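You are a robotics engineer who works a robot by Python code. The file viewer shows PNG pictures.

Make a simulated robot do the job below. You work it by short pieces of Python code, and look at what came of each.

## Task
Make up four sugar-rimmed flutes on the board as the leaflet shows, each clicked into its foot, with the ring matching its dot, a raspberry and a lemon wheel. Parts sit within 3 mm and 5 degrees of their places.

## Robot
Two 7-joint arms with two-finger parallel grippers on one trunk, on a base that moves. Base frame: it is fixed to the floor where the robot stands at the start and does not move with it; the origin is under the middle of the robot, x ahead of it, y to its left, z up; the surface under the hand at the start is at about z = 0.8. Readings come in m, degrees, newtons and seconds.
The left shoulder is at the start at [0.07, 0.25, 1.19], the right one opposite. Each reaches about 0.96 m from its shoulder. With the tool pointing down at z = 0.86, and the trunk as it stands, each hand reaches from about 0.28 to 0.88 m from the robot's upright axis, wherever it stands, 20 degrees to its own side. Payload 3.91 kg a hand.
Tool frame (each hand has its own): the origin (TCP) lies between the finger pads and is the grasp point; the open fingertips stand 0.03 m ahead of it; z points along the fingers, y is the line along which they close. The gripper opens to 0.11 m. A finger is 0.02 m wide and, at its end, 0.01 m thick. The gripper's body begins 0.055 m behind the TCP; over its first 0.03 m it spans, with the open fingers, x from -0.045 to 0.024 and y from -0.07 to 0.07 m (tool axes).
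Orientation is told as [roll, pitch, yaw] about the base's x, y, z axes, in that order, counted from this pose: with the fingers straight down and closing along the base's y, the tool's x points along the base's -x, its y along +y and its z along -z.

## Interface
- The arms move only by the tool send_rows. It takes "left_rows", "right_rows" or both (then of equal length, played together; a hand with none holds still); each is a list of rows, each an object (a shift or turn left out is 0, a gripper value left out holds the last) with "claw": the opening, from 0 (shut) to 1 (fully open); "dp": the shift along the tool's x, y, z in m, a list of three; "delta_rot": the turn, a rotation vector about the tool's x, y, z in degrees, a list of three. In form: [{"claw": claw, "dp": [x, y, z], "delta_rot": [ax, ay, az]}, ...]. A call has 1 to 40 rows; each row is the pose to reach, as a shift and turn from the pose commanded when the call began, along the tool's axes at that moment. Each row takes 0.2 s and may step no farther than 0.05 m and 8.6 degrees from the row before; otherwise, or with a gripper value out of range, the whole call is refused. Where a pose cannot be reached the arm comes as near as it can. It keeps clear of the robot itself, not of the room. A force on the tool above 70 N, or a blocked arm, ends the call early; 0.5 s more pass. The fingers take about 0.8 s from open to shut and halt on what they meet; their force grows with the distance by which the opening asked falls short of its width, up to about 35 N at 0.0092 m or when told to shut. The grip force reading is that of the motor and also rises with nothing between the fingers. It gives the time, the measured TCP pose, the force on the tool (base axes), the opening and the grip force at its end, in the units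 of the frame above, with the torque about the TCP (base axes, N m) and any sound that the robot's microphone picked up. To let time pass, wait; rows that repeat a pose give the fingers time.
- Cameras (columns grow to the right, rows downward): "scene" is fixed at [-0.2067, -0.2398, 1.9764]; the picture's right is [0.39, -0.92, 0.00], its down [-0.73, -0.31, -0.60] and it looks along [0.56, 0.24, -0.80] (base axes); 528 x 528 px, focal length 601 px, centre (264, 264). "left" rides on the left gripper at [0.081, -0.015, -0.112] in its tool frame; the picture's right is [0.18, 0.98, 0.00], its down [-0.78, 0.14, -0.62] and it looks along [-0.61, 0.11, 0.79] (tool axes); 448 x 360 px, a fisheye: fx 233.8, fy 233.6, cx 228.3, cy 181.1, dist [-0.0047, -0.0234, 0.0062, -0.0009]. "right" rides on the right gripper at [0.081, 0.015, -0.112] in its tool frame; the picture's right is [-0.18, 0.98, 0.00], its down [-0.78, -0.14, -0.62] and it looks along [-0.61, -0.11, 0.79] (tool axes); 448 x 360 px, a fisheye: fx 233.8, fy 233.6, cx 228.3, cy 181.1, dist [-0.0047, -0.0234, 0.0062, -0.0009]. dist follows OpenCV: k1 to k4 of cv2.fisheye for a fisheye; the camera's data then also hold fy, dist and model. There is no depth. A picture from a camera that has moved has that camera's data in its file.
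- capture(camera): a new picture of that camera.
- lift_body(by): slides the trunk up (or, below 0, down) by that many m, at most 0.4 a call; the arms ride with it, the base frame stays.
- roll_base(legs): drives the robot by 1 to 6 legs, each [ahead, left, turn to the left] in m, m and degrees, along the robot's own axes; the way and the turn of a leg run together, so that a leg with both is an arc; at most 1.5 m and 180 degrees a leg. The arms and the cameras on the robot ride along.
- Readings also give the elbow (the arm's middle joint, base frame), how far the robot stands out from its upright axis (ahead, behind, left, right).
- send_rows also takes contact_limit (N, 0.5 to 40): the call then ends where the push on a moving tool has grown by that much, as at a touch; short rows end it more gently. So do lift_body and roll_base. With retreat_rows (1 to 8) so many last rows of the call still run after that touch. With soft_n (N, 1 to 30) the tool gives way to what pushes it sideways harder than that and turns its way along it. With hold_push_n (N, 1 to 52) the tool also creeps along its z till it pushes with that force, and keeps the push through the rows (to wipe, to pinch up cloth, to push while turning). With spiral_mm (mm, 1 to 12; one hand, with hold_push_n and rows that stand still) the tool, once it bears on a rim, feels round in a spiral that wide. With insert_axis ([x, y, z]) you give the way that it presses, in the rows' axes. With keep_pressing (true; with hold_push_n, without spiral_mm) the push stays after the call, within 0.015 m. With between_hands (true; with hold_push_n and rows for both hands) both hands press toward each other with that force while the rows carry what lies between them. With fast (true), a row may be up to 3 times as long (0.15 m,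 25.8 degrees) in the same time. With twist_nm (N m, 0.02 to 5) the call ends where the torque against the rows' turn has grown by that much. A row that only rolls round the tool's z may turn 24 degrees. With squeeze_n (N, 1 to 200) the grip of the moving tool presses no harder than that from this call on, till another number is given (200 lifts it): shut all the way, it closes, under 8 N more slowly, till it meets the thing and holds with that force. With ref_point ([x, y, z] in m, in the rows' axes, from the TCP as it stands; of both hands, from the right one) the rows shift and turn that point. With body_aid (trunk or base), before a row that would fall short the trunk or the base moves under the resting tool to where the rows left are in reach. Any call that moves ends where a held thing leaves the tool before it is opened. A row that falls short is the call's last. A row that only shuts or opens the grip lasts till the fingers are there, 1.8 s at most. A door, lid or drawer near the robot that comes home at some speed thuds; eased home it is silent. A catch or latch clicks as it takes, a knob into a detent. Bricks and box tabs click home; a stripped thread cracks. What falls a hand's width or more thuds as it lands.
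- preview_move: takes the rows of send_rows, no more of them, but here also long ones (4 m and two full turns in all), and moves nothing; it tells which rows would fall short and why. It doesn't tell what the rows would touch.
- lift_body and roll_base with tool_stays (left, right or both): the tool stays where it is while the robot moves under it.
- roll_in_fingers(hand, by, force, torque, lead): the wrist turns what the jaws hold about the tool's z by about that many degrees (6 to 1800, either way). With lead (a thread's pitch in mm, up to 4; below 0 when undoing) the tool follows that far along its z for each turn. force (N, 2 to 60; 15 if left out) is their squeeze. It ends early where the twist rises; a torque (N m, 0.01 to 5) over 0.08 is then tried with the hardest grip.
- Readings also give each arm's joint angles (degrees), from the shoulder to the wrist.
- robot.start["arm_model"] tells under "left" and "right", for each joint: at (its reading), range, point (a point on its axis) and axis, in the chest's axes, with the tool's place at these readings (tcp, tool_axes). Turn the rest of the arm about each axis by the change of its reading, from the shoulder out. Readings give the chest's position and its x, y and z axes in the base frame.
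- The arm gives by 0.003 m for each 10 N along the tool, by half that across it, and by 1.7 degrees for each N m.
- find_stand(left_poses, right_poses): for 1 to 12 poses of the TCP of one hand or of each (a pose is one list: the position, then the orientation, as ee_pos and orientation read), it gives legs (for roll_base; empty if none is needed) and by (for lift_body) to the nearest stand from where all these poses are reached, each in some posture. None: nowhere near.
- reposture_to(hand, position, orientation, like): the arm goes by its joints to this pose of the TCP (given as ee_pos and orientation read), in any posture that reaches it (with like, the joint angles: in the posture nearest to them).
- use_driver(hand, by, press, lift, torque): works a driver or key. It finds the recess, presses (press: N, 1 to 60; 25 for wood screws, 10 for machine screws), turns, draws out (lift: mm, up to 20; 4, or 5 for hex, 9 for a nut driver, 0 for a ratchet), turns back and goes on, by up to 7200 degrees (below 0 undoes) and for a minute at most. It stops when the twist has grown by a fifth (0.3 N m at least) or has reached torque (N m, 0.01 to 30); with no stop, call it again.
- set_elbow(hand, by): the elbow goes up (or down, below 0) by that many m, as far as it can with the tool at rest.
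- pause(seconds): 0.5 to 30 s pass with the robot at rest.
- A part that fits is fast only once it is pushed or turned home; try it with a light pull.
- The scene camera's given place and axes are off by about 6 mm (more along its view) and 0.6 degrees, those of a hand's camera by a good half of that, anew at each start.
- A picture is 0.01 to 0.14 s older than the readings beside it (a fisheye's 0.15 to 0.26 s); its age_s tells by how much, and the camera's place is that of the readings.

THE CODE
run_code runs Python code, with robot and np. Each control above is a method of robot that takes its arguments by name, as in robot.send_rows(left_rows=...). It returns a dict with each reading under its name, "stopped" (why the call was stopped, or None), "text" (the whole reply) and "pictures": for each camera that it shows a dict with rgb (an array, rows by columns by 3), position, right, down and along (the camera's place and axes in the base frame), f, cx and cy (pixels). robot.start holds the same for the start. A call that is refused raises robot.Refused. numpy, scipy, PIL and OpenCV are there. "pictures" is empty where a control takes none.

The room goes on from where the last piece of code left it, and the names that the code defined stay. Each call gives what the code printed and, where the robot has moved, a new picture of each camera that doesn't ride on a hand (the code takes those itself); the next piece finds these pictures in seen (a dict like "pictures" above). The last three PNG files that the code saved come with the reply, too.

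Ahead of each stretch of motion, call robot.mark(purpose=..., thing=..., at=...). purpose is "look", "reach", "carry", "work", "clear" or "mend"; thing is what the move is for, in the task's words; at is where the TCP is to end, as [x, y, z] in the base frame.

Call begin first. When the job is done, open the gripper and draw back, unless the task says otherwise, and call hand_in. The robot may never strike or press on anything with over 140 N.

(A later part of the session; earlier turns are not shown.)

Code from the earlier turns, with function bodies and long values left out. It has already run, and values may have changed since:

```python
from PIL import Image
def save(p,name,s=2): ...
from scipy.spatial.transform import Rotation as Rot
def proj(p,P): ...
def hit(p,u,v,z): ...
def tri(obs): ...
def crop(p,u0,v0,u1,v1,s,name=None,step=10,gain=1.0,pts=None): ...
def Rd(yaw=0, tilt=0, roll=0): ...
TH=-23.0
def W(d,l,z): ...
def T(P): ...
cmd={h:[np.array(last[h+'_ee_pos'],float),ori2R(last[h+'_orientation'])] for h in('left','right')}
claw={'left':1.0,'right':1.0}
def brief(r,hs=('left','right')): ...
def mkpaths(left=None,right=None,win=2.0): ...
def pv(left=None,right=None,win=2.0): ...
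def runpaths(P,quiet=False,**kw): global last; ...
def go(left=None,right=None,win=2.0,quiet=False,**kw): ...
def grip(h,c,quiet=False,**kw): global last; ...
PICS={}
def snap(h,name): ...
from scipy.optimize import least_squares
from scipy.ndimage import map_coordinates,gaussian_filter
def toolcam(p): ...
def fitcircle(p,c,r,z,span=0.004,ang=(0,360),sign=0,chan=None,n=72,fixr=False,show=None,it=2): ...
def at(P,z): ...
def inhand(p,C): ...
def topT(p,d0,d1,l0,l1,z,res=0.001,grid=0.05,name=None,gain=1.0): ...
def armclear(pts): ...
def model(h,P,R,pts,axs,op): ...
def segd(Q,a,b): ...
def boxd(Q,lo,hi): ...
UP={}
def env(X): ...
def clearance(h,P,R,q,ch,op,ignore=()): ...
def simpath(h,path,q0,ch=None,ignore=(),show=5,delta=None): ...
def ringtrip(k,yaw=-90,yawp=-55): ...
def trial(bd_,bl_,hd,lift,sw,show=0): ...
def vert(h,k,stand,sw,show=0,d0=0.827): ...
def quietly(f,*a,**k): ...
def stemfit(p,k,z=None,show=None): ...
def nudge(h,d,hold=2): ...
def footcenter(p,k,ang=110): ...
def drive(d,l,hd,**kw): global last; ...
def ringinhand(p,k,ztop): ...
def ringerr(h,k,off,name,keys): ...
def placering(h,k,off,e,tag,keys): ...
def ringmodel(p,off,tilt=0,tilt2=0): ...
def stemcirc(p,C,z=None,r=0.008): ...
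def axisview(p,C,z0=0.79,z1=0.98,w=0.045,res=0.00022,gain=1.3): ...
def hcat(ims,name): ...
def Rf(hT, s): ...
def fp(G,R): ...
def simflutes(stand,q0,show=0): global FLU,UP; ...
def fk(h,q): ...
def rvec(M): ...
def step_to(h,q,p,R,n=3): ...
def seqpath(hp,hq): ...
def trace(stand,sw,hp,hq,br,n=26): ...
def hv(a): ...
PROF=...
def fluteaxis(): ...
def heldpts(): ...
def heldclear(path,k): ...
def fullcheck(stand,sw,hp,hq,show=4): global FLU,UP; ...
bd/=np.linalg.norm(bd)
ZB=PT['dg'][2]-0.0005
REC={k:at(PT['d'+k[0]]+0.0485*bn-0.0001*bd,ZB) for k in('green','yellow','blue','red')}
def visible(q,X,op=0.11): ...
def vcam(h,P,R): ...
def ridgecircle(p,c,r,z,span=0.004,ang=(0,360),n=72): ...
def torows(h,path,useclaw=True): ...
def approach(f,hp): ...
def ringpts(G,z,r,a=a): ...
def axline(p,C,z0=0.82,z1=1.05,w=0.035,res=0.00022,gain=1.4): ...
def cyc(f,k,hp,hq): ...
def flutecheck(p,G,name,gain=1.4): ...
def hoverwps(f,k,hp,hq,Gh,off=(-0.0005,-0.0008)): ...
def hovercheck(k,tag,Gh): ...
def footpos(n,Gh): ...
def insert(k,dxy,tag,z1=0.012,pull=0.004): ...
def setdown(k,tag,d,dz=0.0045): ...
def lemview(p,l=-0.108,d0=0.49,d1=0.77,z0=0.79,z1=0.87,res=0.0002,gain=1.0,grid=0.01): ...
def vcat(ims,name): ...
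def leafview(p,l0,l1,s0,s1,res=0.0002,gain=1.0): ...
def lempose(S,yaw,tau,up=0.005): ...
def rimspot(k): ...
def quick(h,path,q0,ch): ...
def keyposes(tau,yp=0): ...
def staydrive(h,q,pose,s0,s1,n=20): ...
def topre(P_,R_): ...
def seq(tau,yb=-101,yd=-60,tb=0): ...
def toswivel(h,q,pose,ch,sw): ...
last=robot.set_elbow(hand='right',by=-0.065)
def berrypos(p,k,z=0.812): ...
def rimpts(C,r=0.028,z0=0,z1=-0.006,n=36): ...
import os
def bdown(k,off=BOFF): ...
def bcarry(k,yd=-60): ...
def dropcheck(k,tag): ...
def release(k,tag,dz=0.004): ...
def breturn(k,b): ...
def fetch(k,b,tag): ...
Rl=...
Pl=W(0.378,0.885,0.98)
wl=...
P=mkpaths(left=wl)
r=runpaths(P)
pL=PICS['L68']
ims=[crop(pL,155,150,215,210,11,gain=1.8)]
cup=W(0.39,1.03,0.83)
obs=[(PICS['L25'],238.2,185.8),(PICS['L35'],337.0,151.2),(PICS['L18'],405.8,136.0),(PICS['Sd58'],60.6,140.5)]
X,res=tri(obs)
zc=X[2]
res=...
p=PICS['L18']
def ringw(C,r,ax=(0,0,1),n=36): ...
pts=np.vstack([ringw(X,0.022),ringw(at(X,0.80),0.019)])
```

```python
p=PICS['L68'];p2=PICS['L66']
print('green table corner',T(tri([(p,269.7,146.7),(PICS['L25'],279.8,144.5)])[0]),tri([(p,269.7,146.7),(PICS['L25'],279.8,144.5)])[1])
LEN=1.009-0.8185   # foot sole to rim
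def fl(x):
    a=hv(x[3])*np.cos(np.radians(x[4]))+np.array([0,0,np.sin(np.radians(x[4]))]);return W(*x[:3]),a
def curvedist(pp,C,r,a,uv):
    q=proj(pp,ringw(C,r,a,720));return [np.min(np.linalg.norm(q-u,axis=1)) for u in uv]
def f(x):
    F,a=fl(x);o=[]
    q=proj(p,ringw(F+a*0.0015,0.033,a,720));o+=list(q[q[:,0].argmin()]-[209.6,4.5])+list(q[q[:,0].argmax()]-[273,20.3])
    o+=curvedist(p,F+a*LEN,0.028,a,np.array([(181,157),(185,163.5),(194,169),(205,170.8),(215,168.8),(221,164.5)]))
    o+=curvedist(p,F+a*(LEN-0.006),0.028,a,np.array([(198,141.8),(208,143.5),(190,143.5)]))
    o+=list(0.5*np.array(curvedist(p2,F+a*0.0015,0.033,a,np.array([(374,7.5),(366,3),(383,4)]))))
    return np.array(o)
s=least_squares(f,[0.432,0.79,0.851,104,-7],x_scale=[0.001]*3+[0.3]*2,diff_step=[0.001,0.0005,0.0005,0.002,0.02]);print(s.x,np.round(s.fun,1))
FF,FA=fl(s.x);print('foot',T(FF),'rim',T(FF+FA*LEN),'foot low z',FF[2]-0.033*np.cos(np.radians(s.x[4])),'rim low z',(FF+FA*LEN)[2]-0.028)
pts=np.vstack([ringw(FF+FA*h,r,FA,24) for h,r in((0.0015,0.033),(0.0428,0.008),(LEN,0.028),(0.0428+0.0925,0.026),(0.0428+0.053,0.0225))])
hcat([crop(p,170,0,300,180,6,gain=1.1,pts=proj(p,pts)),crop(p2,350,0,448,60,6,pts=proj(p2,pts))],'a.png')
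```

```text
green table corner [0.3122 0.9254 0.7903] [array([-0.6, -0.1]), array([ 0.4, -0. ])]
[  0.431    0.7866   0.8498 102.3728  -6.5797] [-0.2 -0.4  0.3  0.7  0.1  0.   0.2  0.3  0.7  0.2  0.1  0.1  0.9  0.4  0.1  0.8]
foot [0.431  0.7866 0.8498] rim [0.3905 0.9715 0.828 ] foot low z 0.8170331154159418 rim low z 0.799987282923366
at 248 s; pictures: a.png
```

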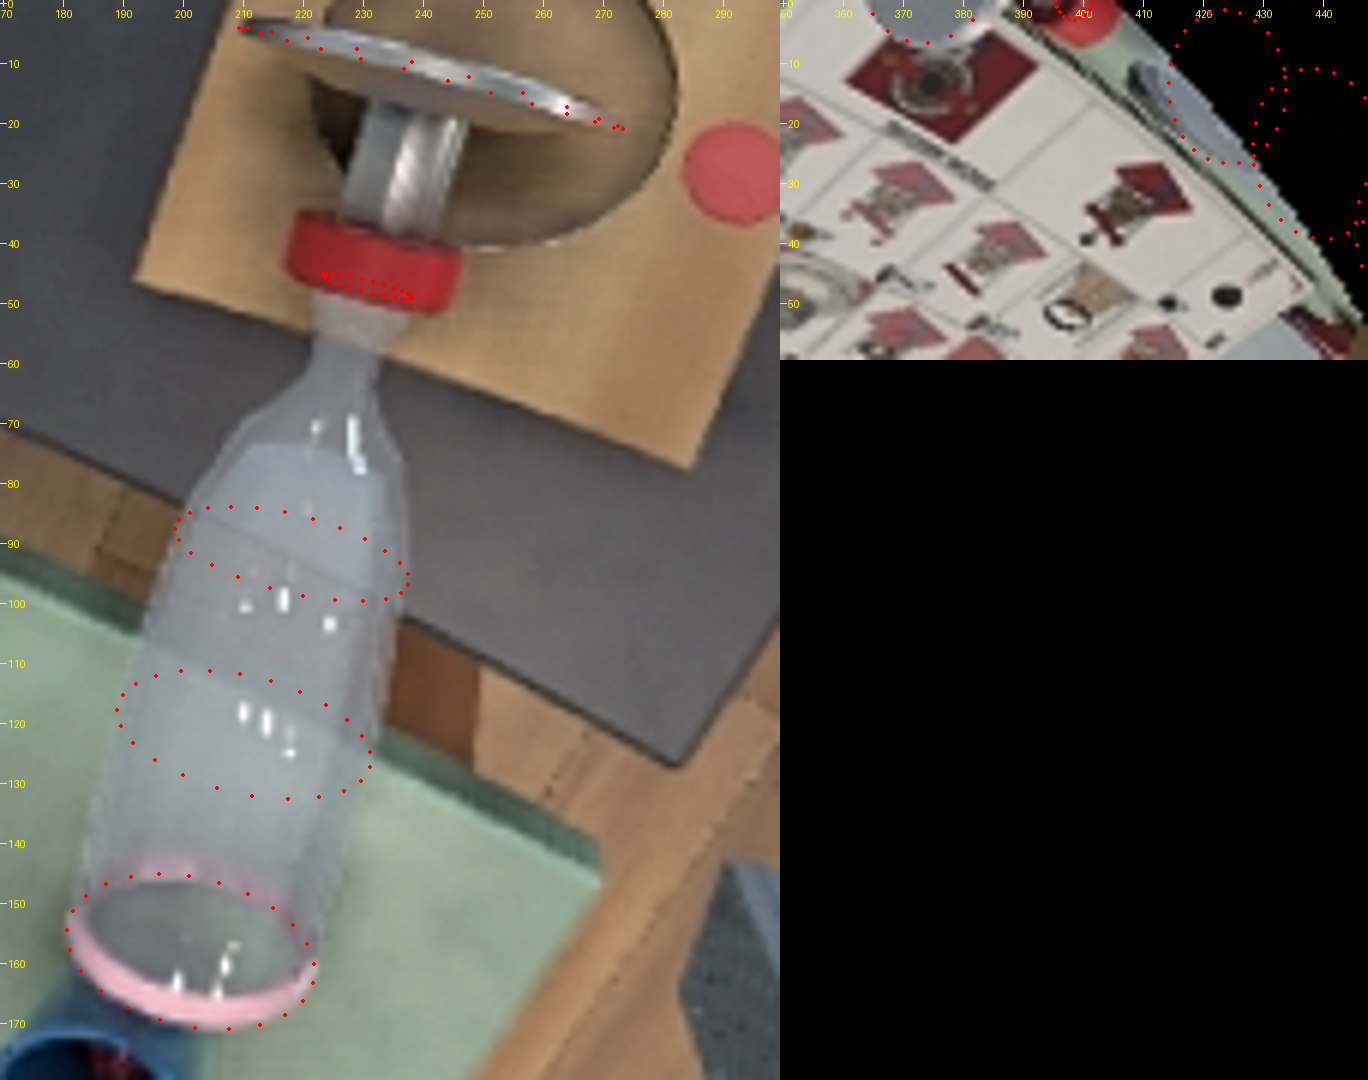

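```python
HG=0.132;Gw=FF+FA*HG;Rg=Rd(TH+102.4,2.4);print('axis check',Rg@fluteaxis()+FA,T(Gw))
cmd['left']=[PICS['L68']['bp'][0].copy(),PICS['L68']['bp'][1].copy()]
g=fp(Gw,Rg)
wl=[dict(p=g['p']+[0,0,0.065],R=Rg,c=0.074,v=0.03),dict(p=g['p']+[0,0,0.012],v=0.02),dict(p=g['p'],v=0.007),dict(t=1.2)]
P=mkpaths(left=wl);q,_,_=simpath('left',P['left'],last['left_joint angles'],show=4,ignore=['gtable'])
PROF0=PROF.copy();PROF=np.vstack([PROF0[:9],[[0.96,0.008],[0.975,0.016],[0.989,0.016],[0.993,0.033],[0.996,0.033]]])
def standup(hq):
    Rq=Rf(hq,1);H=lambda z:fp(at(REC['red'],0.8185+HG+z),Rq)
    return [dict(p=g['p']+[0,0,0.04],v=0.015),fp(W(0.40,0.895,0.96),Rd(TH+75,25)),fp(W(0.41,0.84,1.0),Rd(TH+35,68)),dict(H(0.035),w=6),dict(H(0.012),v=0.012),dict(t=1.3)]
sv=cmd['left'],claw['left'];cmd['left']=[g['p'],Rg];claw['left']=0.05/0.11
for hq in(0,10,20):
    P2=mkpaths(left=standup(hq));simpath('left',P2['left'],q,show=6,ignore=['gtable','stem_red']);print(heldclear(P2['left'][3:],'red'))
cmd['left'],claw['left']=sv
r=pv(left=wl);assert 'short' not in r['text']
robot.mark(purpose='mend',thing='fallen flute',at=[float(x) for x in g['p']])
r=runpaths(P)
pL=snap('left','L69');Gh=inhand(pL,FF+FA*0.1353);print('inhand',Gh,pL['bp'][1].T@(-FA))
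hcat([flutecheck(PICS['L57'],np.array([0.0,0.0004,0.0121]),None),flutecheck(pL,Gh,None)],'a.png');save(pL,'b.png')
```

```text
axis check [ 0.0005 -0.      0.0004] [0.4029 0.9147 0.8347]
left rows 11 margin (11, 'j6', 0) end q [ 13.  -5.  10.  76.  -9. -88.  73.] swivel -9  clear: ['finger-table 0.016@9', 'finger-board 0.058@9', 'cam-up_blue 0.082@0', 'body-board 0.089@9']
left rows 28 margin (18, 'j2', 0) end q [  -1.   30.  -47.   88. -123.  -39.  148.] swivel 49  clear: ['finger-table 0.020@0', 'finger-up_blue 0.032@24', 'cam-table 0.033@26', 'cam-board 0.041@26', 'cam-up_blue 0.045@7', 'finger-board 0.058@0']
[('board', (0.006, 23)), ('gtable', (0.009, 0)), ('up_blue', (0.044, 21))]
left rows 27 margin (18, 'j2', 0) end q [  -4.   25.  -42.   89. -117.  -41.  136.] swivel 35  clear: ['finger-table 0.020@0', 'finger-up_blue 0.029@23', 'cam-table 0.033@25', 'cam-board 0.040@25', 'cam-up_blue 0.046@7', 'body-up_blue 0.047@23']
[('board', (0.006, 22)), ('gtable', (0.009, 0)), ('up_blue', (0.044, 23))]
left rows 26 margin (18, 'j2', 0) end q [  -6.   19.  -40.   88. -112.  -46.  126.] swivel 24  clear: ['finger-table 0.020@0', 'finger-up_blue 0.026@22', 'cam-table 0.033@24', 'body-up_blue 0.033@22', 'cam-board 0.036@24', 'cam-up_blue 0.045@7']
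[('board', (0.006, 21)), ('gtable', (0.009, 0)), ('up_blue', (0.045, 22))]
rows 11 every row is in reach
t 250.3 stopped None
left p [0.7283 0.6843 0.8469] T [0.403  0.9145 0.8469] ori [-0.3, -2.4, 79.5] err mm [0.1 0.3 0.2] deg 0.31 
   F [-1.7, -0.6, -0.4] tq [-0.01, 0.01, -0.01] open 0.0741 grip 0.1 q [12.5, -4.7, 10.2, 77.9, -8.8, -88.3, 72.8] elbowT [0.0791 0.7254 1.058 ]
  >> left joints allow a turn about the tool's z of: [290.0, -30.0]
  ** left joints allow a turn about the tool's z of [290.0, -30.0]
inhand [-0.0031 -0.0001  0.0122] [ 0.9877  0.0014 -0.1561]
at 250 s; pictures: scene, a.png, b.png
```

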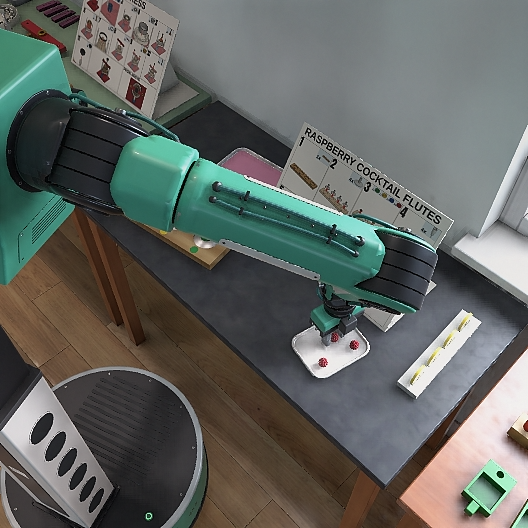

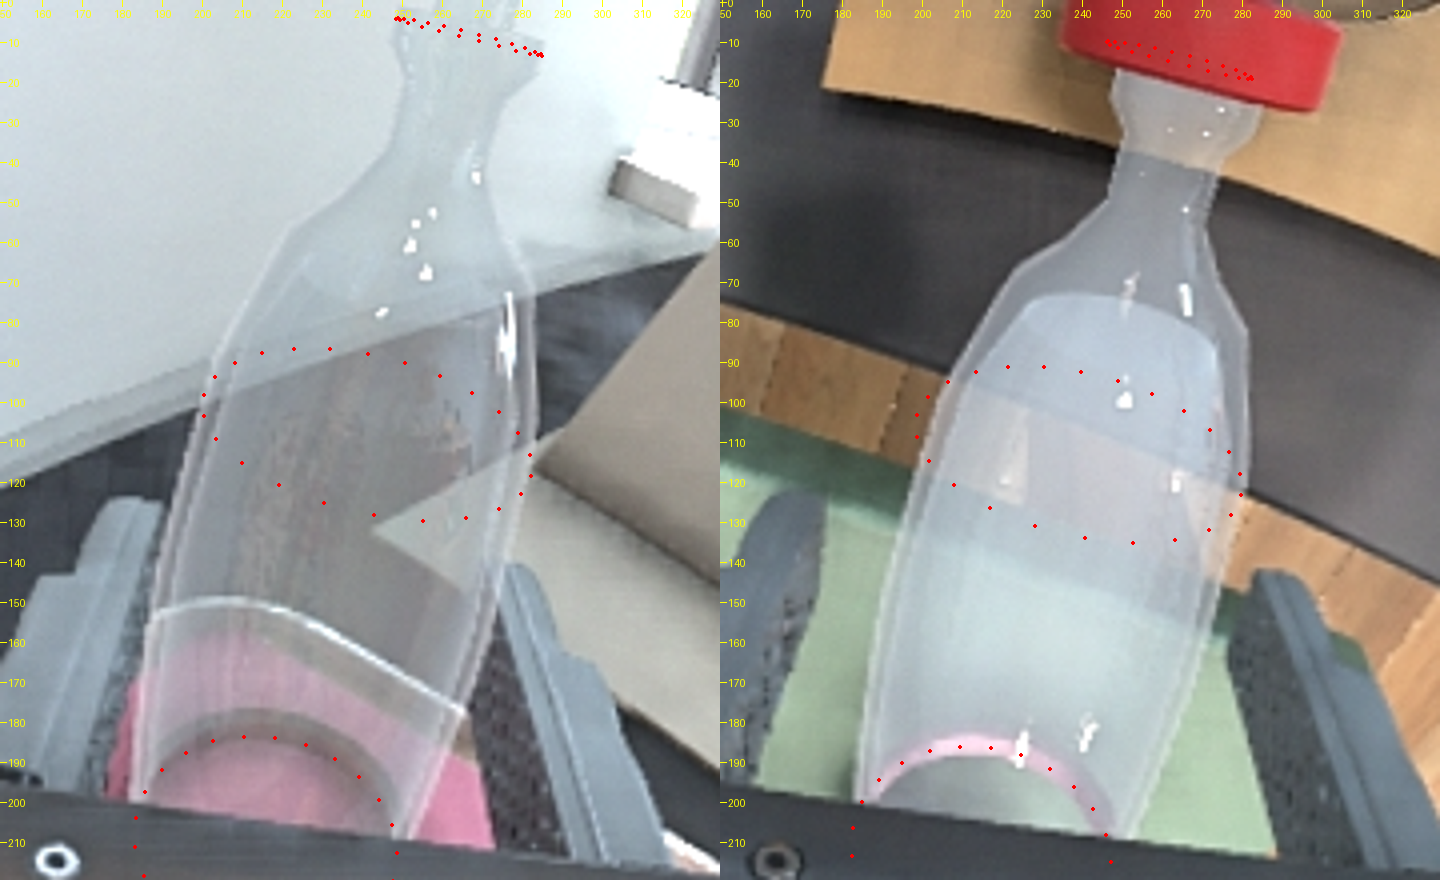

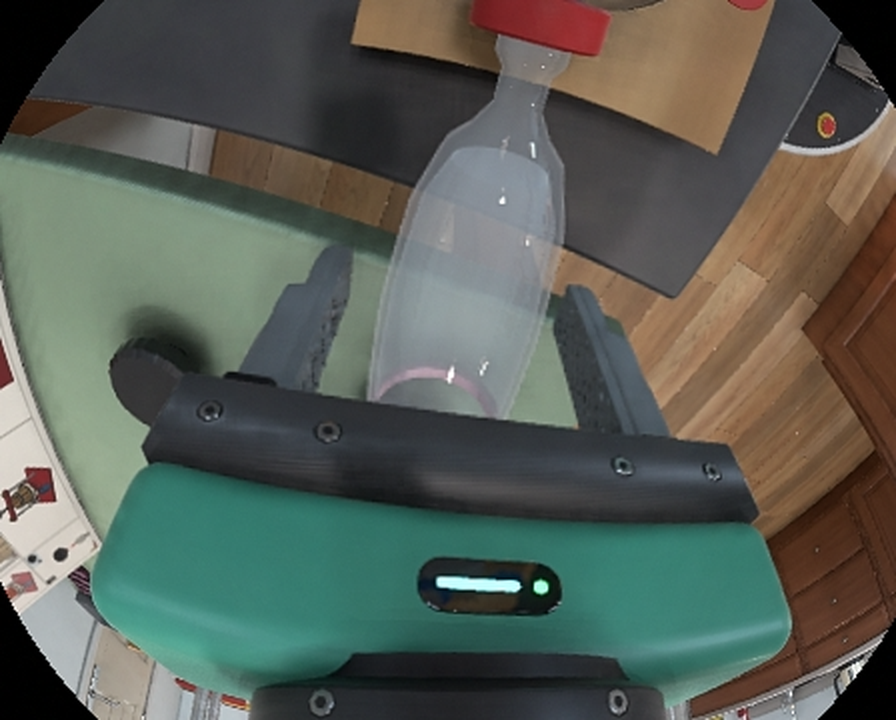

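```python
r=grip('left',0,squeeze_n=28)
pL=snap('left','L70')
hcat([crop(PICS['L58'],170,0,310,215,5,gain=1.2),crop(pL,170,0,310,215,5,gain=1.3)],'a.png')
```

```text
t 251.2 stopped None
left p [0.7281 0.6834 0.8478] T [0.4032 0.9136 0.8478] ori [-0.6, -2.2, 79.6] err mm [-0.1 -0.6  1.1] deg 0.66 
   F [0.2, 1.6, 1.7] tq [0.08, -0.02, 0.05] open 0.0532 grip 26.5 q [12.5, -4.7, 10.3, 78.0, -8.6, -88.3, 72.7] elbowT [0.0791 0.7254 1.058 ]
  >> left joints allow a turn about the tool's z of: [290.0, -30.0]
  ** left_mean force [0.51, 0.26, 0.5]
  ** right_mean force [0.04, 0.02, -0.03]
  ** left joints allow a turn about the tool's z of [290.0, -30.0]
at 251 s; pictures: scene, a.png
```

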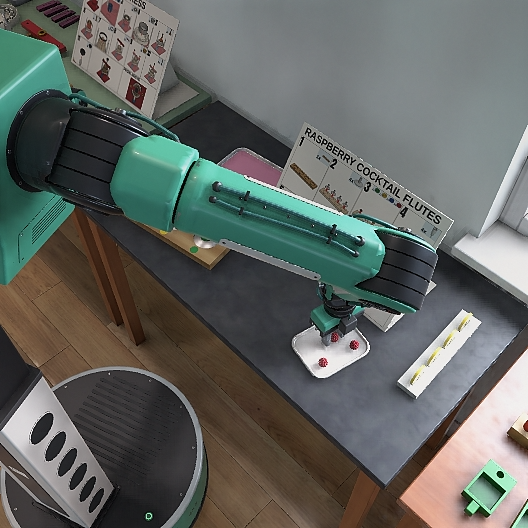

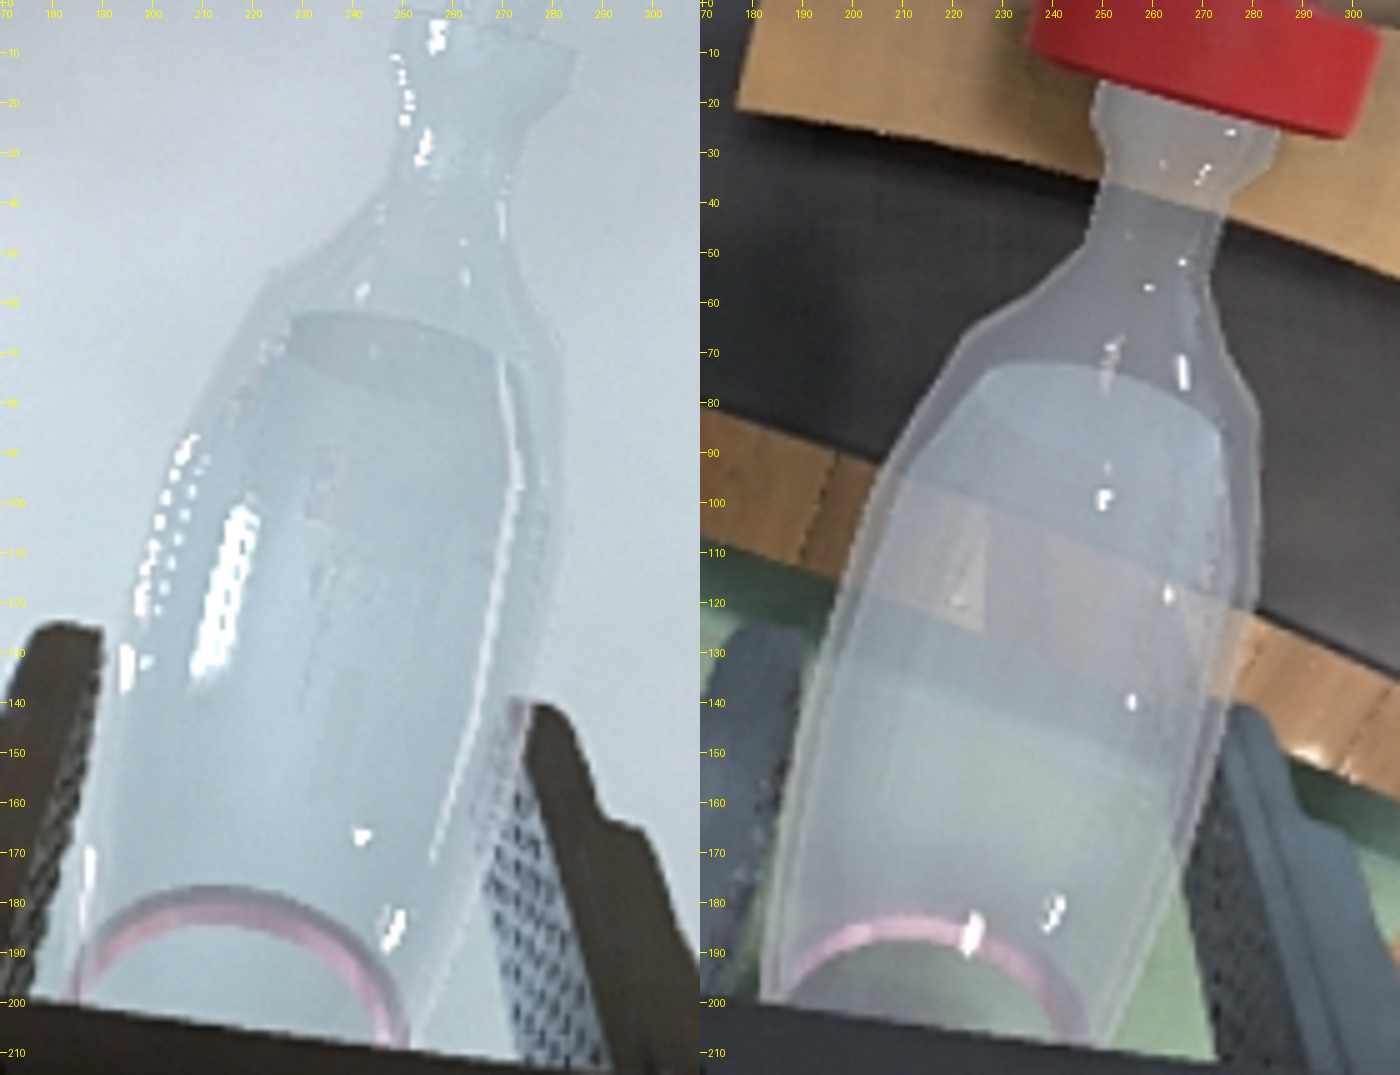

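```python
hq=8;Rq=Rf(hq,1);Gh=np.array([-0.0053,0.0006,0.0128])
Hh=lambda z:dict(p=at(REC['red'],0.957+z)-Rq@Gh,R=Rq)
wl=[dict(p=cmd['left'][0]+[0,0,0.04],v=0.015),fp(W(0.40,0.895,0.96),Rd(TH+75,25)),fp(W(0.41,0.84,1.0),Rd(TH+35,68)),dict(Hh(0.035),w=6),dict(Hh(0.011),v=0.012),dict(t=1.5)]
P=mkpaths(left=wl);simpath('left',P['left'],last['left_joint angles'],show=6,ignore=['gtable','stem_red']);print(heldclear(P['left'][3:],'red'))
r=pv(left=wl);assert 'short' not in r['text']
robot.mark(purpose='mend',thing='fallen flute',at=[float(x) for x in wl[-2]['p']])
r=runpaths(P)
pL=snap('left','L71');pS=snap('scene','S71')
hcat([crop(PICS['L58'],170,0,310,215,5,gain=1.2),crop(pL,170,0,310,215,5,gain=1.2)],'a.png');save(pL,'b.png')
```

```text
left rows 27 margin (18, 'j2', 0) end q [  -4.   26.  -43.   89. -118.  -40.  138.] swivel 38  clear: ['finger-table 0.021@0', 'cam-table 0.033@25', 'cam-board 0.041@25', 'cam-up_blue 0.045@7', 'finger-up_blue 0.048@23', 'body-up_blue 0.050@23']
[('board', (0.007, 23)), ('gtable', (0.01, 0)), ('up_blue', (0.043, 20))]
rows 27 every row is in reach
t 257.1 stopped None
left p [0.6811 0.557  0.9609] T [0.4093 0.7788 0.9609] ori [-179.6, -80.9, 164.6] err mm [0.1 0.4 0.1] deg 0.12 
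   F [0.0, -0.6, -1.9] tq [-0.01, 0.03, 0.0] open 0.0532 grip 27.1 q [-3.0, 26.9, -45.0, 89.5, -116.0, -42.1, 137.0] elbowT [-0.0952  0.8704  1.0833]
  >> left joints allow a turn about the tool's z of: [340.0, -40.0]
  ** left joints allow a turn about the tool's z of [340.0, -40.0]
at 257 s; pictures: scene, a.png, b.png
```

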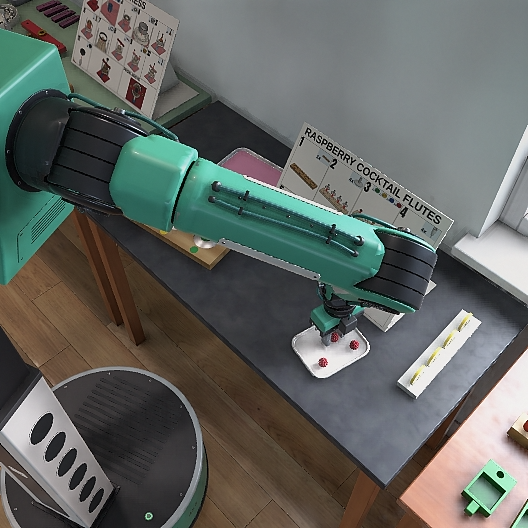

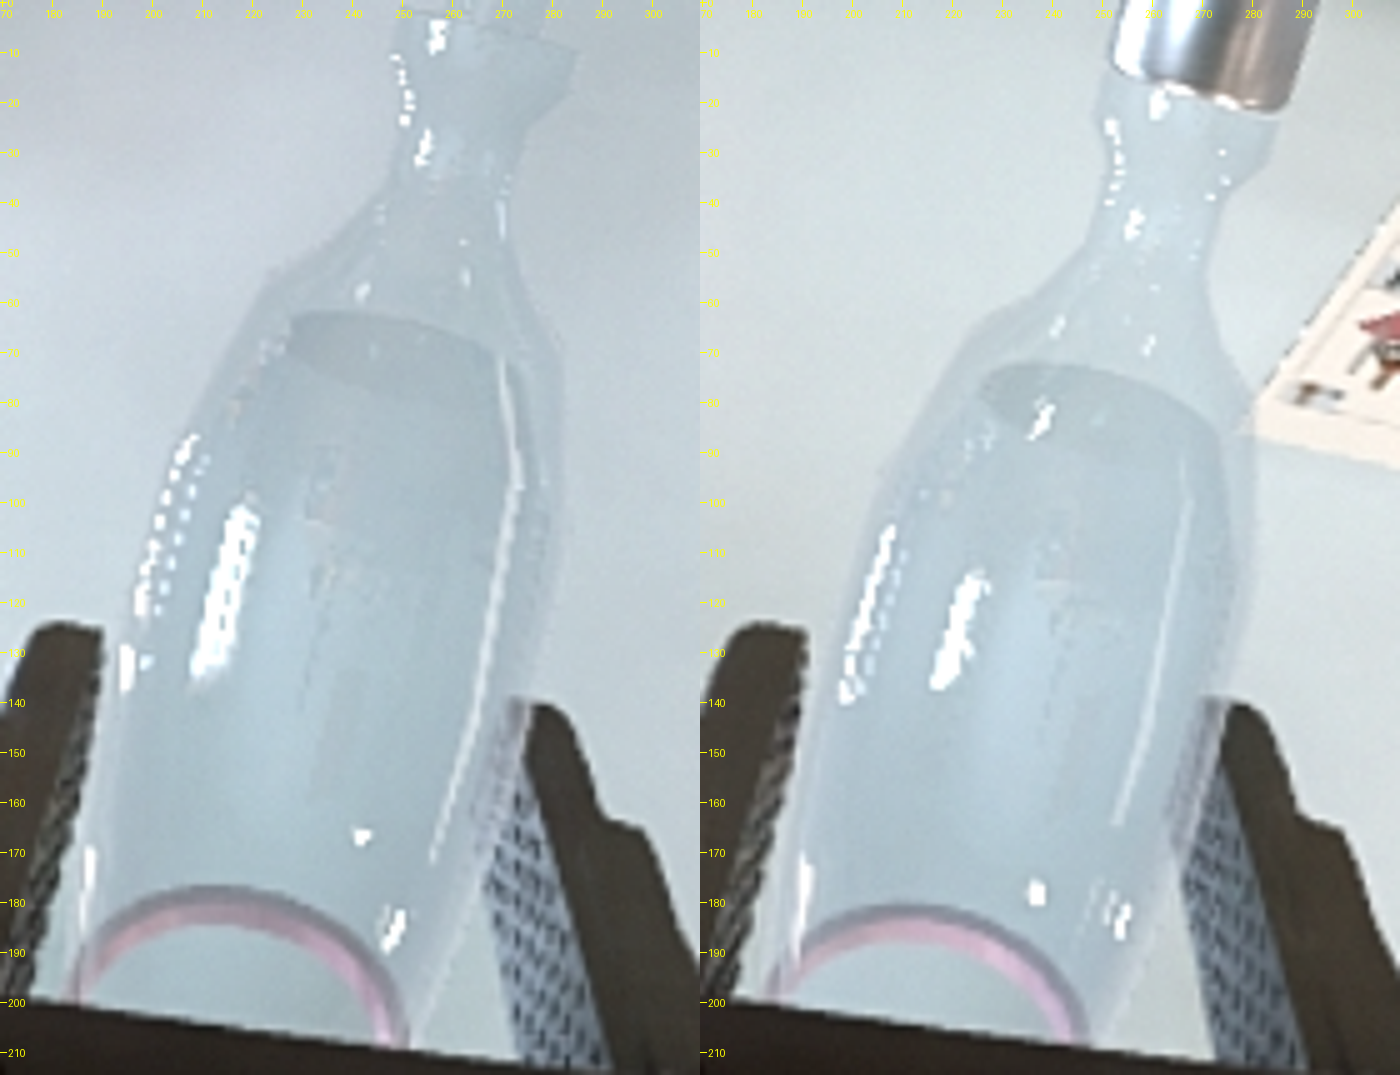

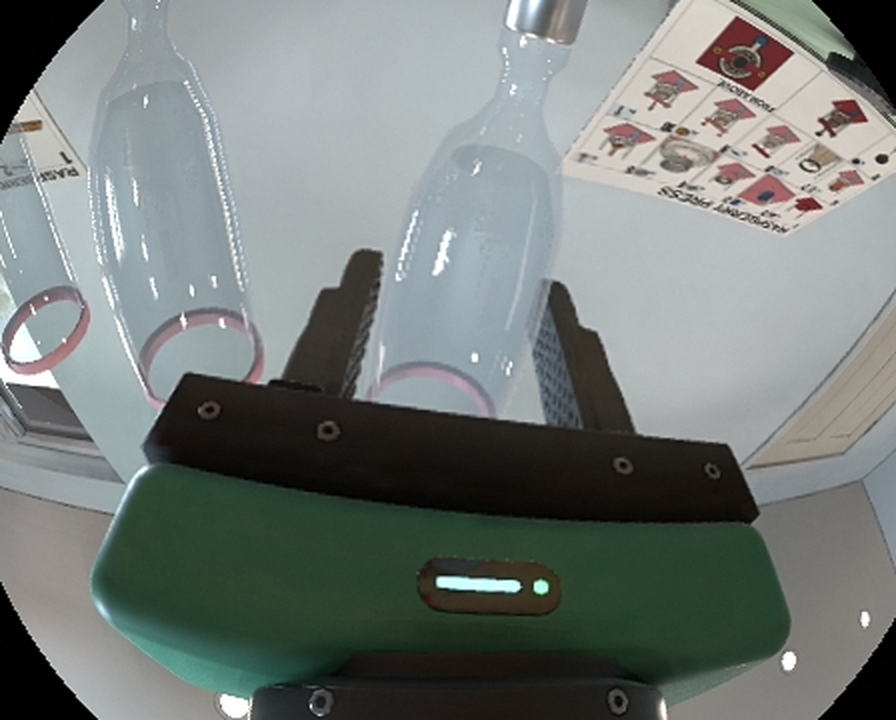

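```python
pL=PICS['L71'];pr_=PICS['Lb52']
vcat([Image.fromarray(np.hstack([np.array(crop(PICS[n],240,0,300,45,11,gain=1.1)) for n in('Lb52','L71')])),Image.fromarray(np.hstack([np.array(crop(PICS[n],176,168,258,212,8,gain=1.1)) for n in('Lb52','L71')]))],'a.png')
```

```text
at 257 s; pictures: a.png
```

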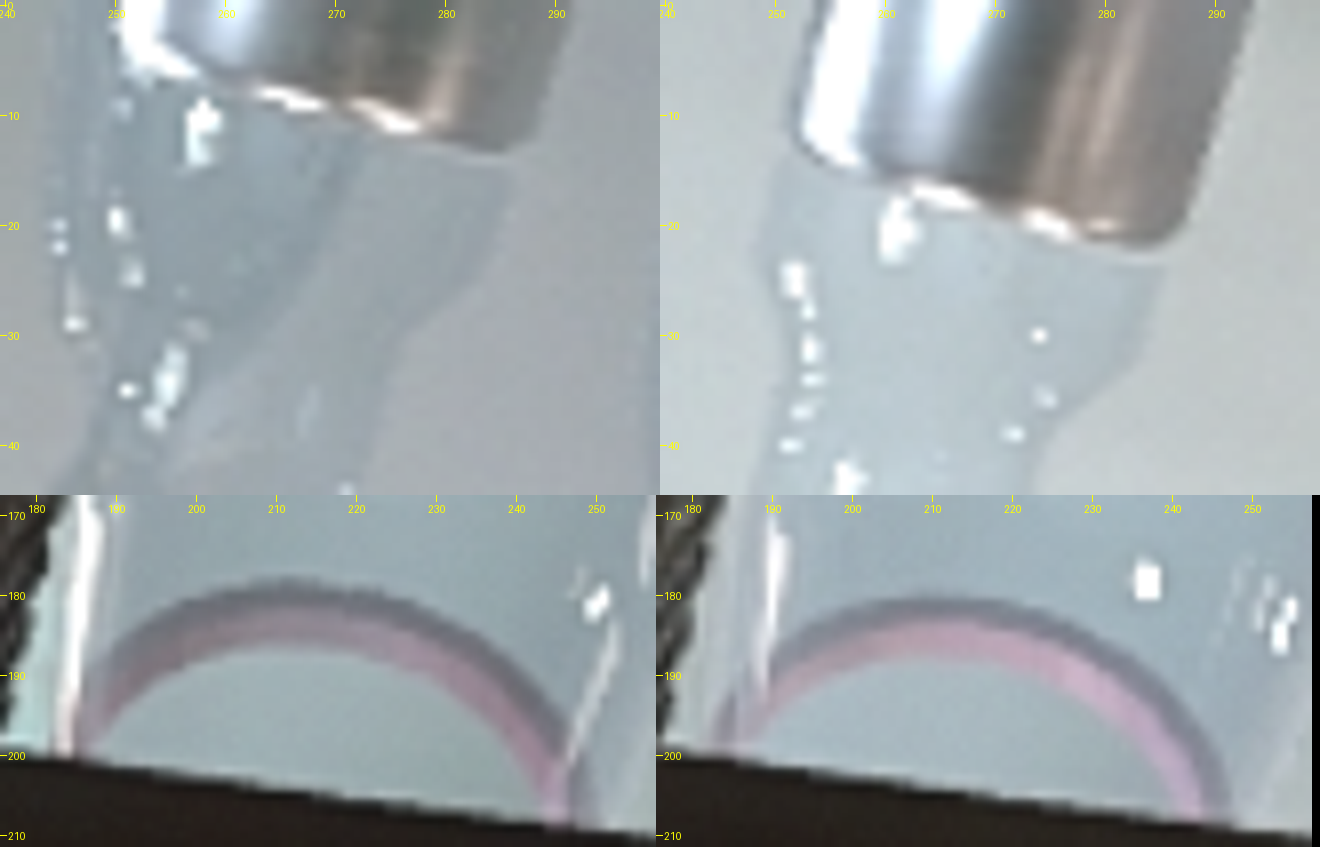

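```python
qq=toolcam(PICS['L71'])
def feats(x):
    G=np.array(x[:3]);a=Rot.from_rotvec([0,np.radians(x[3]),np.radians(x[4])]).apply(fluteaxis())
    c=proj(qq,ringw(G+a*0.0925,0.0083,a,720));l=c[c[:,0].argmin()];r_=c[c[:,0].argmax()]
    m=proj(qq,ringw(G-a*0.056,0.0255,a,1440));ap=m[m[:,1].argmin()];up=m[m[:,1]<207]
    lf=up[up[:,0]<ap[0]];rt=up[up[:,0]>ap[0]]
    ul=lf[abs(lf[:,1]-197).argmin(),0];ur=rt[abs(rt[:,1]-202).argmin(),0]
    return np.array([(l[0]+r_[0])/2,(l[1]+r_[1])/2,np.linalg.norm(l-r_),ap[1],(ul+ur)/2,ur-ul])
def rimedges(n):
    g=gaussian_filter(PICS[n]['rgb'].astype(float)[...,1],0.6)
    vs=np.arange(184,192,0.05);ap=np.median([vs[np.gradient(map_coordinates(g,[vs,0*vs+u],order=3)).argmax()] for u in(209,210,211,212,213)])
    us=np.arange(184,194,0.05);ul=us[np.gradient(map_coordinates(g,[0*us+197,us],order=3)).argmax()]
    us=np.arange(236,246,0.05);ur=us[np.gradient(map_coordinates(g,[0*us+202,us],order=3)).argmin()]
    return ap,(ul+ur)/2,ur-ul
for n in('L45','L55','L58','L71'): print(n,np.round(rimedges(n),2))
x0=np.array([0,0.0004,0.0121,0,0]);f0=feats(x0);print(f0)
ref=np.r_[267.0,5.35,36.5,rimedges('L58')];now=np.r_[267.7,18.55,36.8,rimedges('L71')]
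sg=np.array([0.3,0.4,0.6,0.3,0.4,0.8])
s=least_squares(lambda x:np.r_[(feats(x)-f0-(now-ref))/sg,(x[2]-0.013)/0.001,x[3]/1.0],x0+[-0.005,0,0.001,0.1,0.1],x_scale=[0.001]*3+[0.5]*2,diff_step=None,jac=lambda x:np.array([(np.r_[(feats(x+d)-feats(x-d))/sg,2*d[2]/0.001,2*d[3]/1.0])/(2*d.sum()) for d in np.diag([0.001,0.001,0.001,0.7,0.7])]).T)
print(s.x,np.round(s.fun,1))
Gh=s.x[:3];ah=Rot.from_rotvec([0,np.radians(s.x[3]),np.radians(s.x[4])]).apply(fluteaxis())
P_,R_=PICS['L71']['bp'];print('sole',np.round((P_+R_@(Gh+ah*0.135)-REC['red'])*1000,1),'axis',R_@ah)
```

```text
L45 [185.25 215.55  54.6 ]
L55 [184.45 215.1   55.4 ]
L58 [184.55 215.78  60.35]
L71 [184.  213.9  57. ]
[266.8132   8.7675  37.7079 184.8584 216.0359  55.8773]
[-0.0056  0.0002  0.0144  2.6463  0.9812] [ 0.1 -0.2 -0.1  1.3 -0.1  2.   1.4  2.6]
sole [-3.5  3.  10.9] axis [-0.0389  0.0267 -0.9989]
at 257 s; pictures: none, as the robot has not moved
```

```python
def rimedges(n):
    im=PICS[n]['rgb'].astype(float);g=gaussian_filter(im[...,0]-im[...,1],0.6)
    def cross(vals,xs):
        hi=vals.max();i=vals.argmax();lo=np.median(vals[-15:]);j=i+np.argmax(vals[i:]<(hi+lo)/2);return xs[j]
    vs=np.arange(180,196,0.05);ap=np.median([cross(map_coordinates(g,[vs,0*vs+u],order=3),vs) for u in(209,210,211,212,213)])
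    us=np.arange(182,198,0.05);ul=cross(map_coordinates(g,[0*us+197,us],order=3),us)
    us=np.arange(250,232,-0.05);ur=cross(map_coordinates(g,[0*us+202,us],order=3),us)
    return ap,(ul+ur)/2,ur-ul
for n in('L45','L55','L58','Lb58','L52','L70','L71'): print(n,np.round(rimedges(n),2))
ref=np.r_[267.0,5.35,36.5,np.mean([rimedges(n) for n in('L45','L55','L58')],0)];now=np.r_[267.7,18.55,36.8,rimedges('L71')]
s=least_squares(lambda x:np.r_[(feats(x)-f0-(now-ref))/sg,(x[2]-0.013)/0.001,x[3]/1.0],x0+[-0.005,0,0.001,0.1,0.1],x_scale=[0.001]*3+[0.5]*2,jac=lambda x:np.array([(np.r_[(feats(x+d)-feats(x-d))/sg,2*d[2]/0.001,2*d[3]/1.0])/(2*d.sum()) for d in np.diag([0.001,0.001,0.001,0.7,0.7])]).T)
print(s.x,np.round(s.fun,1))
Gh=s.x[:3];ah=Rot.from_rotvec([0,np.radians(s.x[3]),np.radians(s.x[4])]).apply(fluteaxis())
P_,R_=PICS['L71']['bp'];print('sole',np.round((P_+R_@(Gh+ah*0.135)-REC['red'])*1000,1),'axis',R_@ah)
```

```text
L45 [185.25 215.52  54.25]
L55 [184.55 215.35  54.5 ]
L58 [184.75 215.52  54.15]
Lb58 [184.75 215.4   53.5 ]
L52 [187.15 215.72  50.95]
L70 [187.55 214.27  47.85]
L71 [188.2  213.82  48.25]
[-0.0061  0.0005  0.0128  0.9583  0.8976] [ 0.  -0.1 -0.7  0.1 -0.  -0.  -0.2  1. ]
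sole [-1.2  2.5 11. ] axis [-0.0108  0.0177 -0.9998]
at 257 s; pictures: none, as the robot has not moved
```

```python
P_,R_=PICS['L71']['bp'];aw=R_@ah;Rfix=Rot.from_rotvec(np.cross(aw,[0,0,-1])).as_matrix()
Rn=Rfix@R_;solet=Gh+ah*0.135
pt=REC['red']-Rn@solet   # hand pose with the sole at recess-centre height
dP=cmd['left'][0]-P_;Rc=Rfix@cmd['left'][1]
robot.mark(purpose='mend',thing='fallen flute',at=[float(x) for x in pt])
r=runpaths({'left':[(pt+dP+[0,0,z],Rc,claw['left']) for z in(0.009,0.007,0.005,0.003,0.001,-0.001,-0.0025,-0.0025)]},contact_limit=5)
pL=snap('left','L72');P2,R2=pL['bp'];print('sole',np.round((P2+R2@solet-REC['red'])*1000,1),'axis',R2@ah)
hcat([crop(PICS['L71'],170,0,310,215,4,gain=1.2),crop(pL,170,0,310,215,4,gain=1.2)],'a.png')
```

```text
t 258.9 stopped stopped in row 7 (left hand): the force on the tool changed by as much as was asked; the commanded pose now lies on the row's line, as far along as the tool got
left p [0.6801 0.5572 0.9544] T [0.4083 0.7786 0.9544] ori [-172.9, -79.7, 157.9] err mm [-0.7  0.9  7.3] deg 0.58 
   F [0.8, -0.2, -0.1] tq [0.02, 0.01, 0.0] open 0.0532 grip 27.0 q [-2.1, 26.8, -46.3, 87.5, -117.3, -44.5, 140.1] elbowT [-0.0887  0.8739  1.0822]
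  >> left joints allow a turn about the tool's z of: [340.0, -30.0]
  >> stopped in row 7 (left hand): the force on the tool changed by as much as was asked; the commanded pose now lies on the row's line, as far along as the tool got
  ** left joints allow a turn about the tool's z of [340.0, -30.0]
  ** stopped in row 7 (left hand) the force on the tool changed by as much as was asked; the commanded pose now lies on the row's line, as far along as the tool got
sole [-0.6 -0.   4.8] axis [ 0.0027 -0.0076 -1.    ]
at 259 s; pictures: scene, a.png
```

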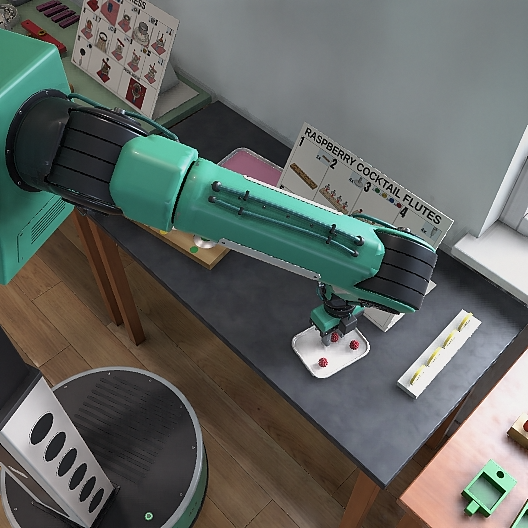

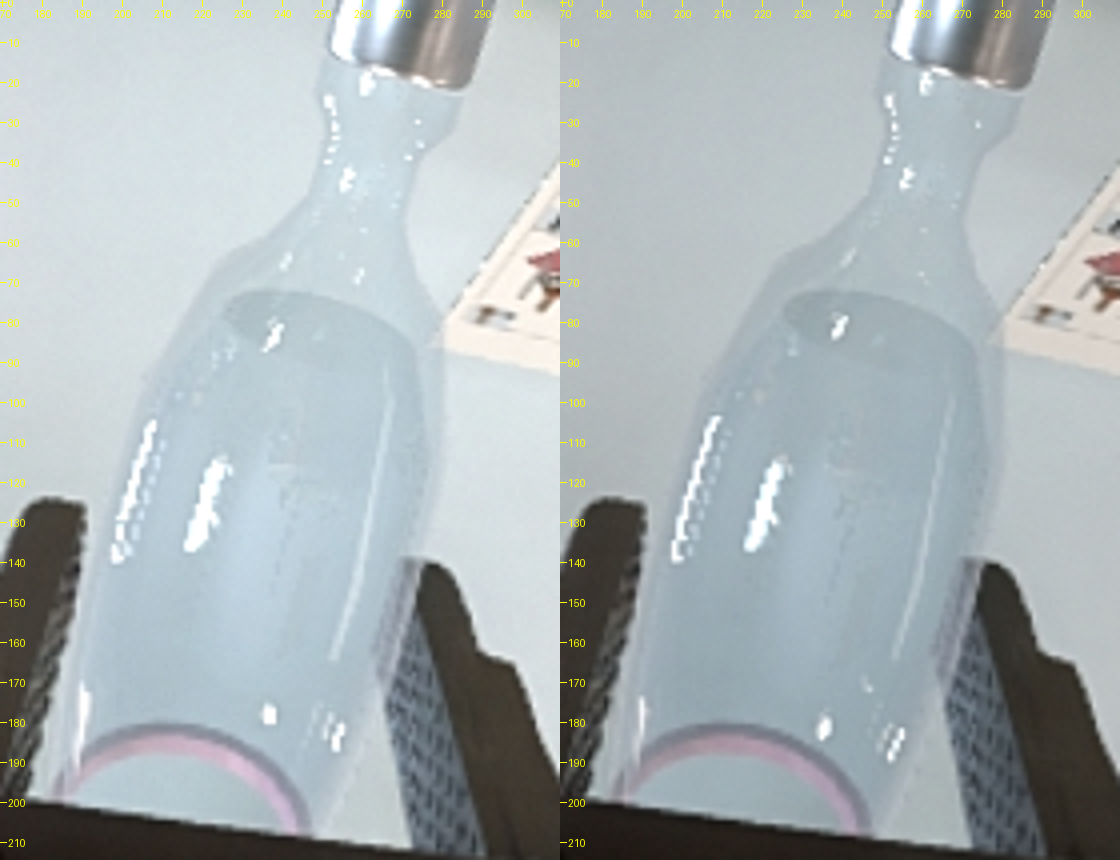

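```python
UP['red']=1.015
def bcarry(k,yd=-60,zend=1.045,tilt=0):
    Rk=Rd(TH+yd,tilt);c=T(REC[k]);p0=cmd['right'][0]
    w=[dict(p=at(p0,0.865),v=0.02),dict(p=W(T(p0)[0]+0.01,0.22,0.99),R=Rd(TH-101*0.8+yd*0.2)),dict(p=W(0.49,0.385,1.09),R=Rd(TH-101*0.5+yd*0.5,tilt/2))]
    e=-0.03*Rk[:,2]*[1,1,0]
    if k!='green': w+=[dict(p=at(REC[k]-0.045*bd,1.09)+e,R=Rk)]
    return w+[dict(p=at(REC[k],1.068)+e,R=Rk,v=0.03),dict(p=at(REC[k],zend)+e,v=0.010),dict(t=1.2)]
for yd,tl in((-120,0),(-130,0),(-110,-8)):
    w=bcarry('blue',yd,1.048,tl);q=vcam('right',w[-2]['p'],w[-3]['R']);ok,uv=visible(q,ringw(REC['red'],0.036,n=8));print(yd,tl,T(q['position']),ok.all(),np.round(uv).tolist())
    print('  rim',np.round(proj(q,ringw(at(REC['red'],1.015),0.028,n=4))).tolist(),'bowl',np.round(proj(q,ringw(at(REC['red'],0.92),0.023,n=4))).tolist())
    P=mkpaths(right=w);simpath('right',P['right'],last['right_joint angles'],show=4);r=pv(right=w)
```

```text
-120 0 [0.4916 0.7467 1.16  ] True [[151.0, 35.0], [151.0, 53.0], [164.0, 65.0], [183.0, 65.0], [197.0, 52.0], [198.0, 34.0], [184.0, 21.0], [165.0, 22.0]]
  rim [[80.0, 58.0], [103.0, 105.0], [149.0, 82.0], [125.0, 30.0]] bowl [[134.0, 44.0], [146.0, 70.0], [173.0, 58.0], [162.0, 31.0]]
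right rows 23 margin (22, 'j6', 16) end q [  59.   11.  -85.   92. -120.   90.   40.] swivel 69  clear: ['finger-up_blue 0.008@21', 'finger-table 0.011@0', 'finger-up_yellow 0.038@17', 'finger-up_red 0.045@19']
rows 23 every row is in reach
-130 0 [0.502  0.7362 1.16  ] True [[144.0, 49.0], [148.0, 66.0], [162.0, 76.0], [180.0, 73.0], [192.0, 58.0], [189.0, 40.0], [173.0, 30.0], [155.0, 34.0]]
  rim [[72.0, 86.0], [101.0, 125.0], [139.0, 97.0], [107.0, 51.0]] bowl [[126.0, 62.0], [142.0, 85.0], [166.0, 69.0], [150.0, 44.0]]
right rows 23 margin (21, 'j6', 16) end q [  59.   11.  -84.   92. -121.   91.   50.] swivel 68  clear: ['finger-up_blue 0.008@21', 'finger-table 0.011@0', 'finger-up_yellow 0.038@17', 'finger-up_red 0.041@20']
rows 23 every row is in reach
-110 -8 [0.4725 0.736  1.1706] True [[168.0, 40.0], [164.0, 57.0], [174.0, 71.0], [192.0, 75.0], [208.0, 65.0], [212.0, 47.0], [202.0, 32.0], [184.0, 29.0]]
  rim [[106.0, 32.0], [116.0, 82.0], [167.0, 68.0], [157.0, 14.0]] bowl [[153.0, 40.0], [159.0, 68.0], [188.0, 61.0], [183.0, 32.0]]
right rows 23 margin (21, 'j4', 10) end q [  58.   15.  -85.   97. -125.   84.   32.] swivel 69  clear: ['finger-up_blue 0.007@21', 'finger-table 0.011@0', 'finger-up_yellow 0.037@17', 'finger-up_green 0.049@11']
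rows 23 every row is in reach
at 259 s; pictures: scene
```

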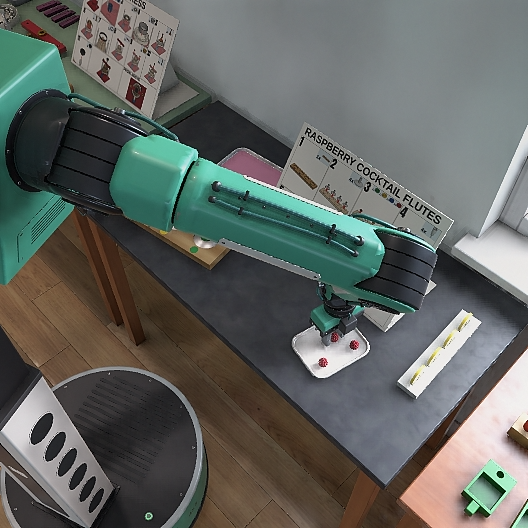

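```python
robot.mark(purpose='reach',thing='raspberry',at=[float(x) for x in cmd['right'][0]])
r=grip('right',0,squeeze_n=2)
assert 0.015<r['right_opening']<0.021
w=bcarry('blue',-125,1.047)
r=pv(right=w);assert 'short' not in r['text']
robot.mark(purpose='carry',thing='raspberry',at=[float(x) for x in w[-2]['p']])
r=go(right=w);brief(r,['left'])
pR=snap('right','R73');pL=snap('left','L73');save(pR,'a.png')
c=T(REC['red']);topT(pR,c[0]-0.06,c[0]+0.06,c[1]-0.06,c[1]+0.06,ZB,0.00015,0.01,'b.png',1.3)
```

```text
t 260.1 stopped None
right p [ 0.4815 -0.118   0.8373] T [0.4893 0.0795 0.8373] ori [-0.1, 0.0, -124.0] err mm [3.3 0.4 0.8] deg 0.10 
   F [-0.4, 0.5, 0.5] tq [0.02, 0.05, 0.0] open 0.0181 grip 2.8 q [35.9, 73.1, -95.4, 91.9, -117.4, 35.1, -24.1] elbowT [ 0.3534 -0.0747  1.3357]
  >> right joints allow a turn about the tool's z of: [200.0, -150.0]
  ** left_mean force [-0.11, 0.1, -0.95]
  ** right_mean force [-0.01, 0.02, 0.27]
  ** right joints allow a turn about the tool's z of [200.0, -150.0]
rows 23 every row is in reach
t 265.6 stopped None
right p [0.6697 0.4591 1.0487] T [0.4371 0.6843 1.0487] ori [-0.1, 0.1, -148.2] err mm [1.2 1.9 1.7] deg 0.24 
   F [0.8, 0.0, 0.3] tq [-0.01, 0.03, -0.02] open 0.0181 grip 3.6 q [59.1, 11.1, -84.3, 92.8, -120.4, 90.4, 45.9] elbowT [0.4888 0.3149 1.2451]
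  >> right joints allow a turn about the tool's z of: [150.0, -220.0]
  ** right joints allow a turn about the tool's z of [150.0, -220.0]
t 265.6 stopped None
left p [0.6798 0.5581 0.9537] T [0.4077 0.7794 0.9537] ori [-172.0, -79.6, 157.0] err mm [-0.3  0.9 -0.7] deg 0.19 
   F [-0.5, -0.3, 0.5] tq [-0.05, -0.02, -0.03] open 0.0532 grip 27.0 q [-2.3, 26.8, -46.3, 87.7, -117.3, -44.5, 140.1] elbowT [-0.091   0.8737  1.0833]
  >> right joints allow a turn about the tool's z of: [150.0, -220.0]
  ** right joints allow a turn about the tool's z of [150.0, -220.0]
at 266 s; pictures: scene, a.png, b.png
```

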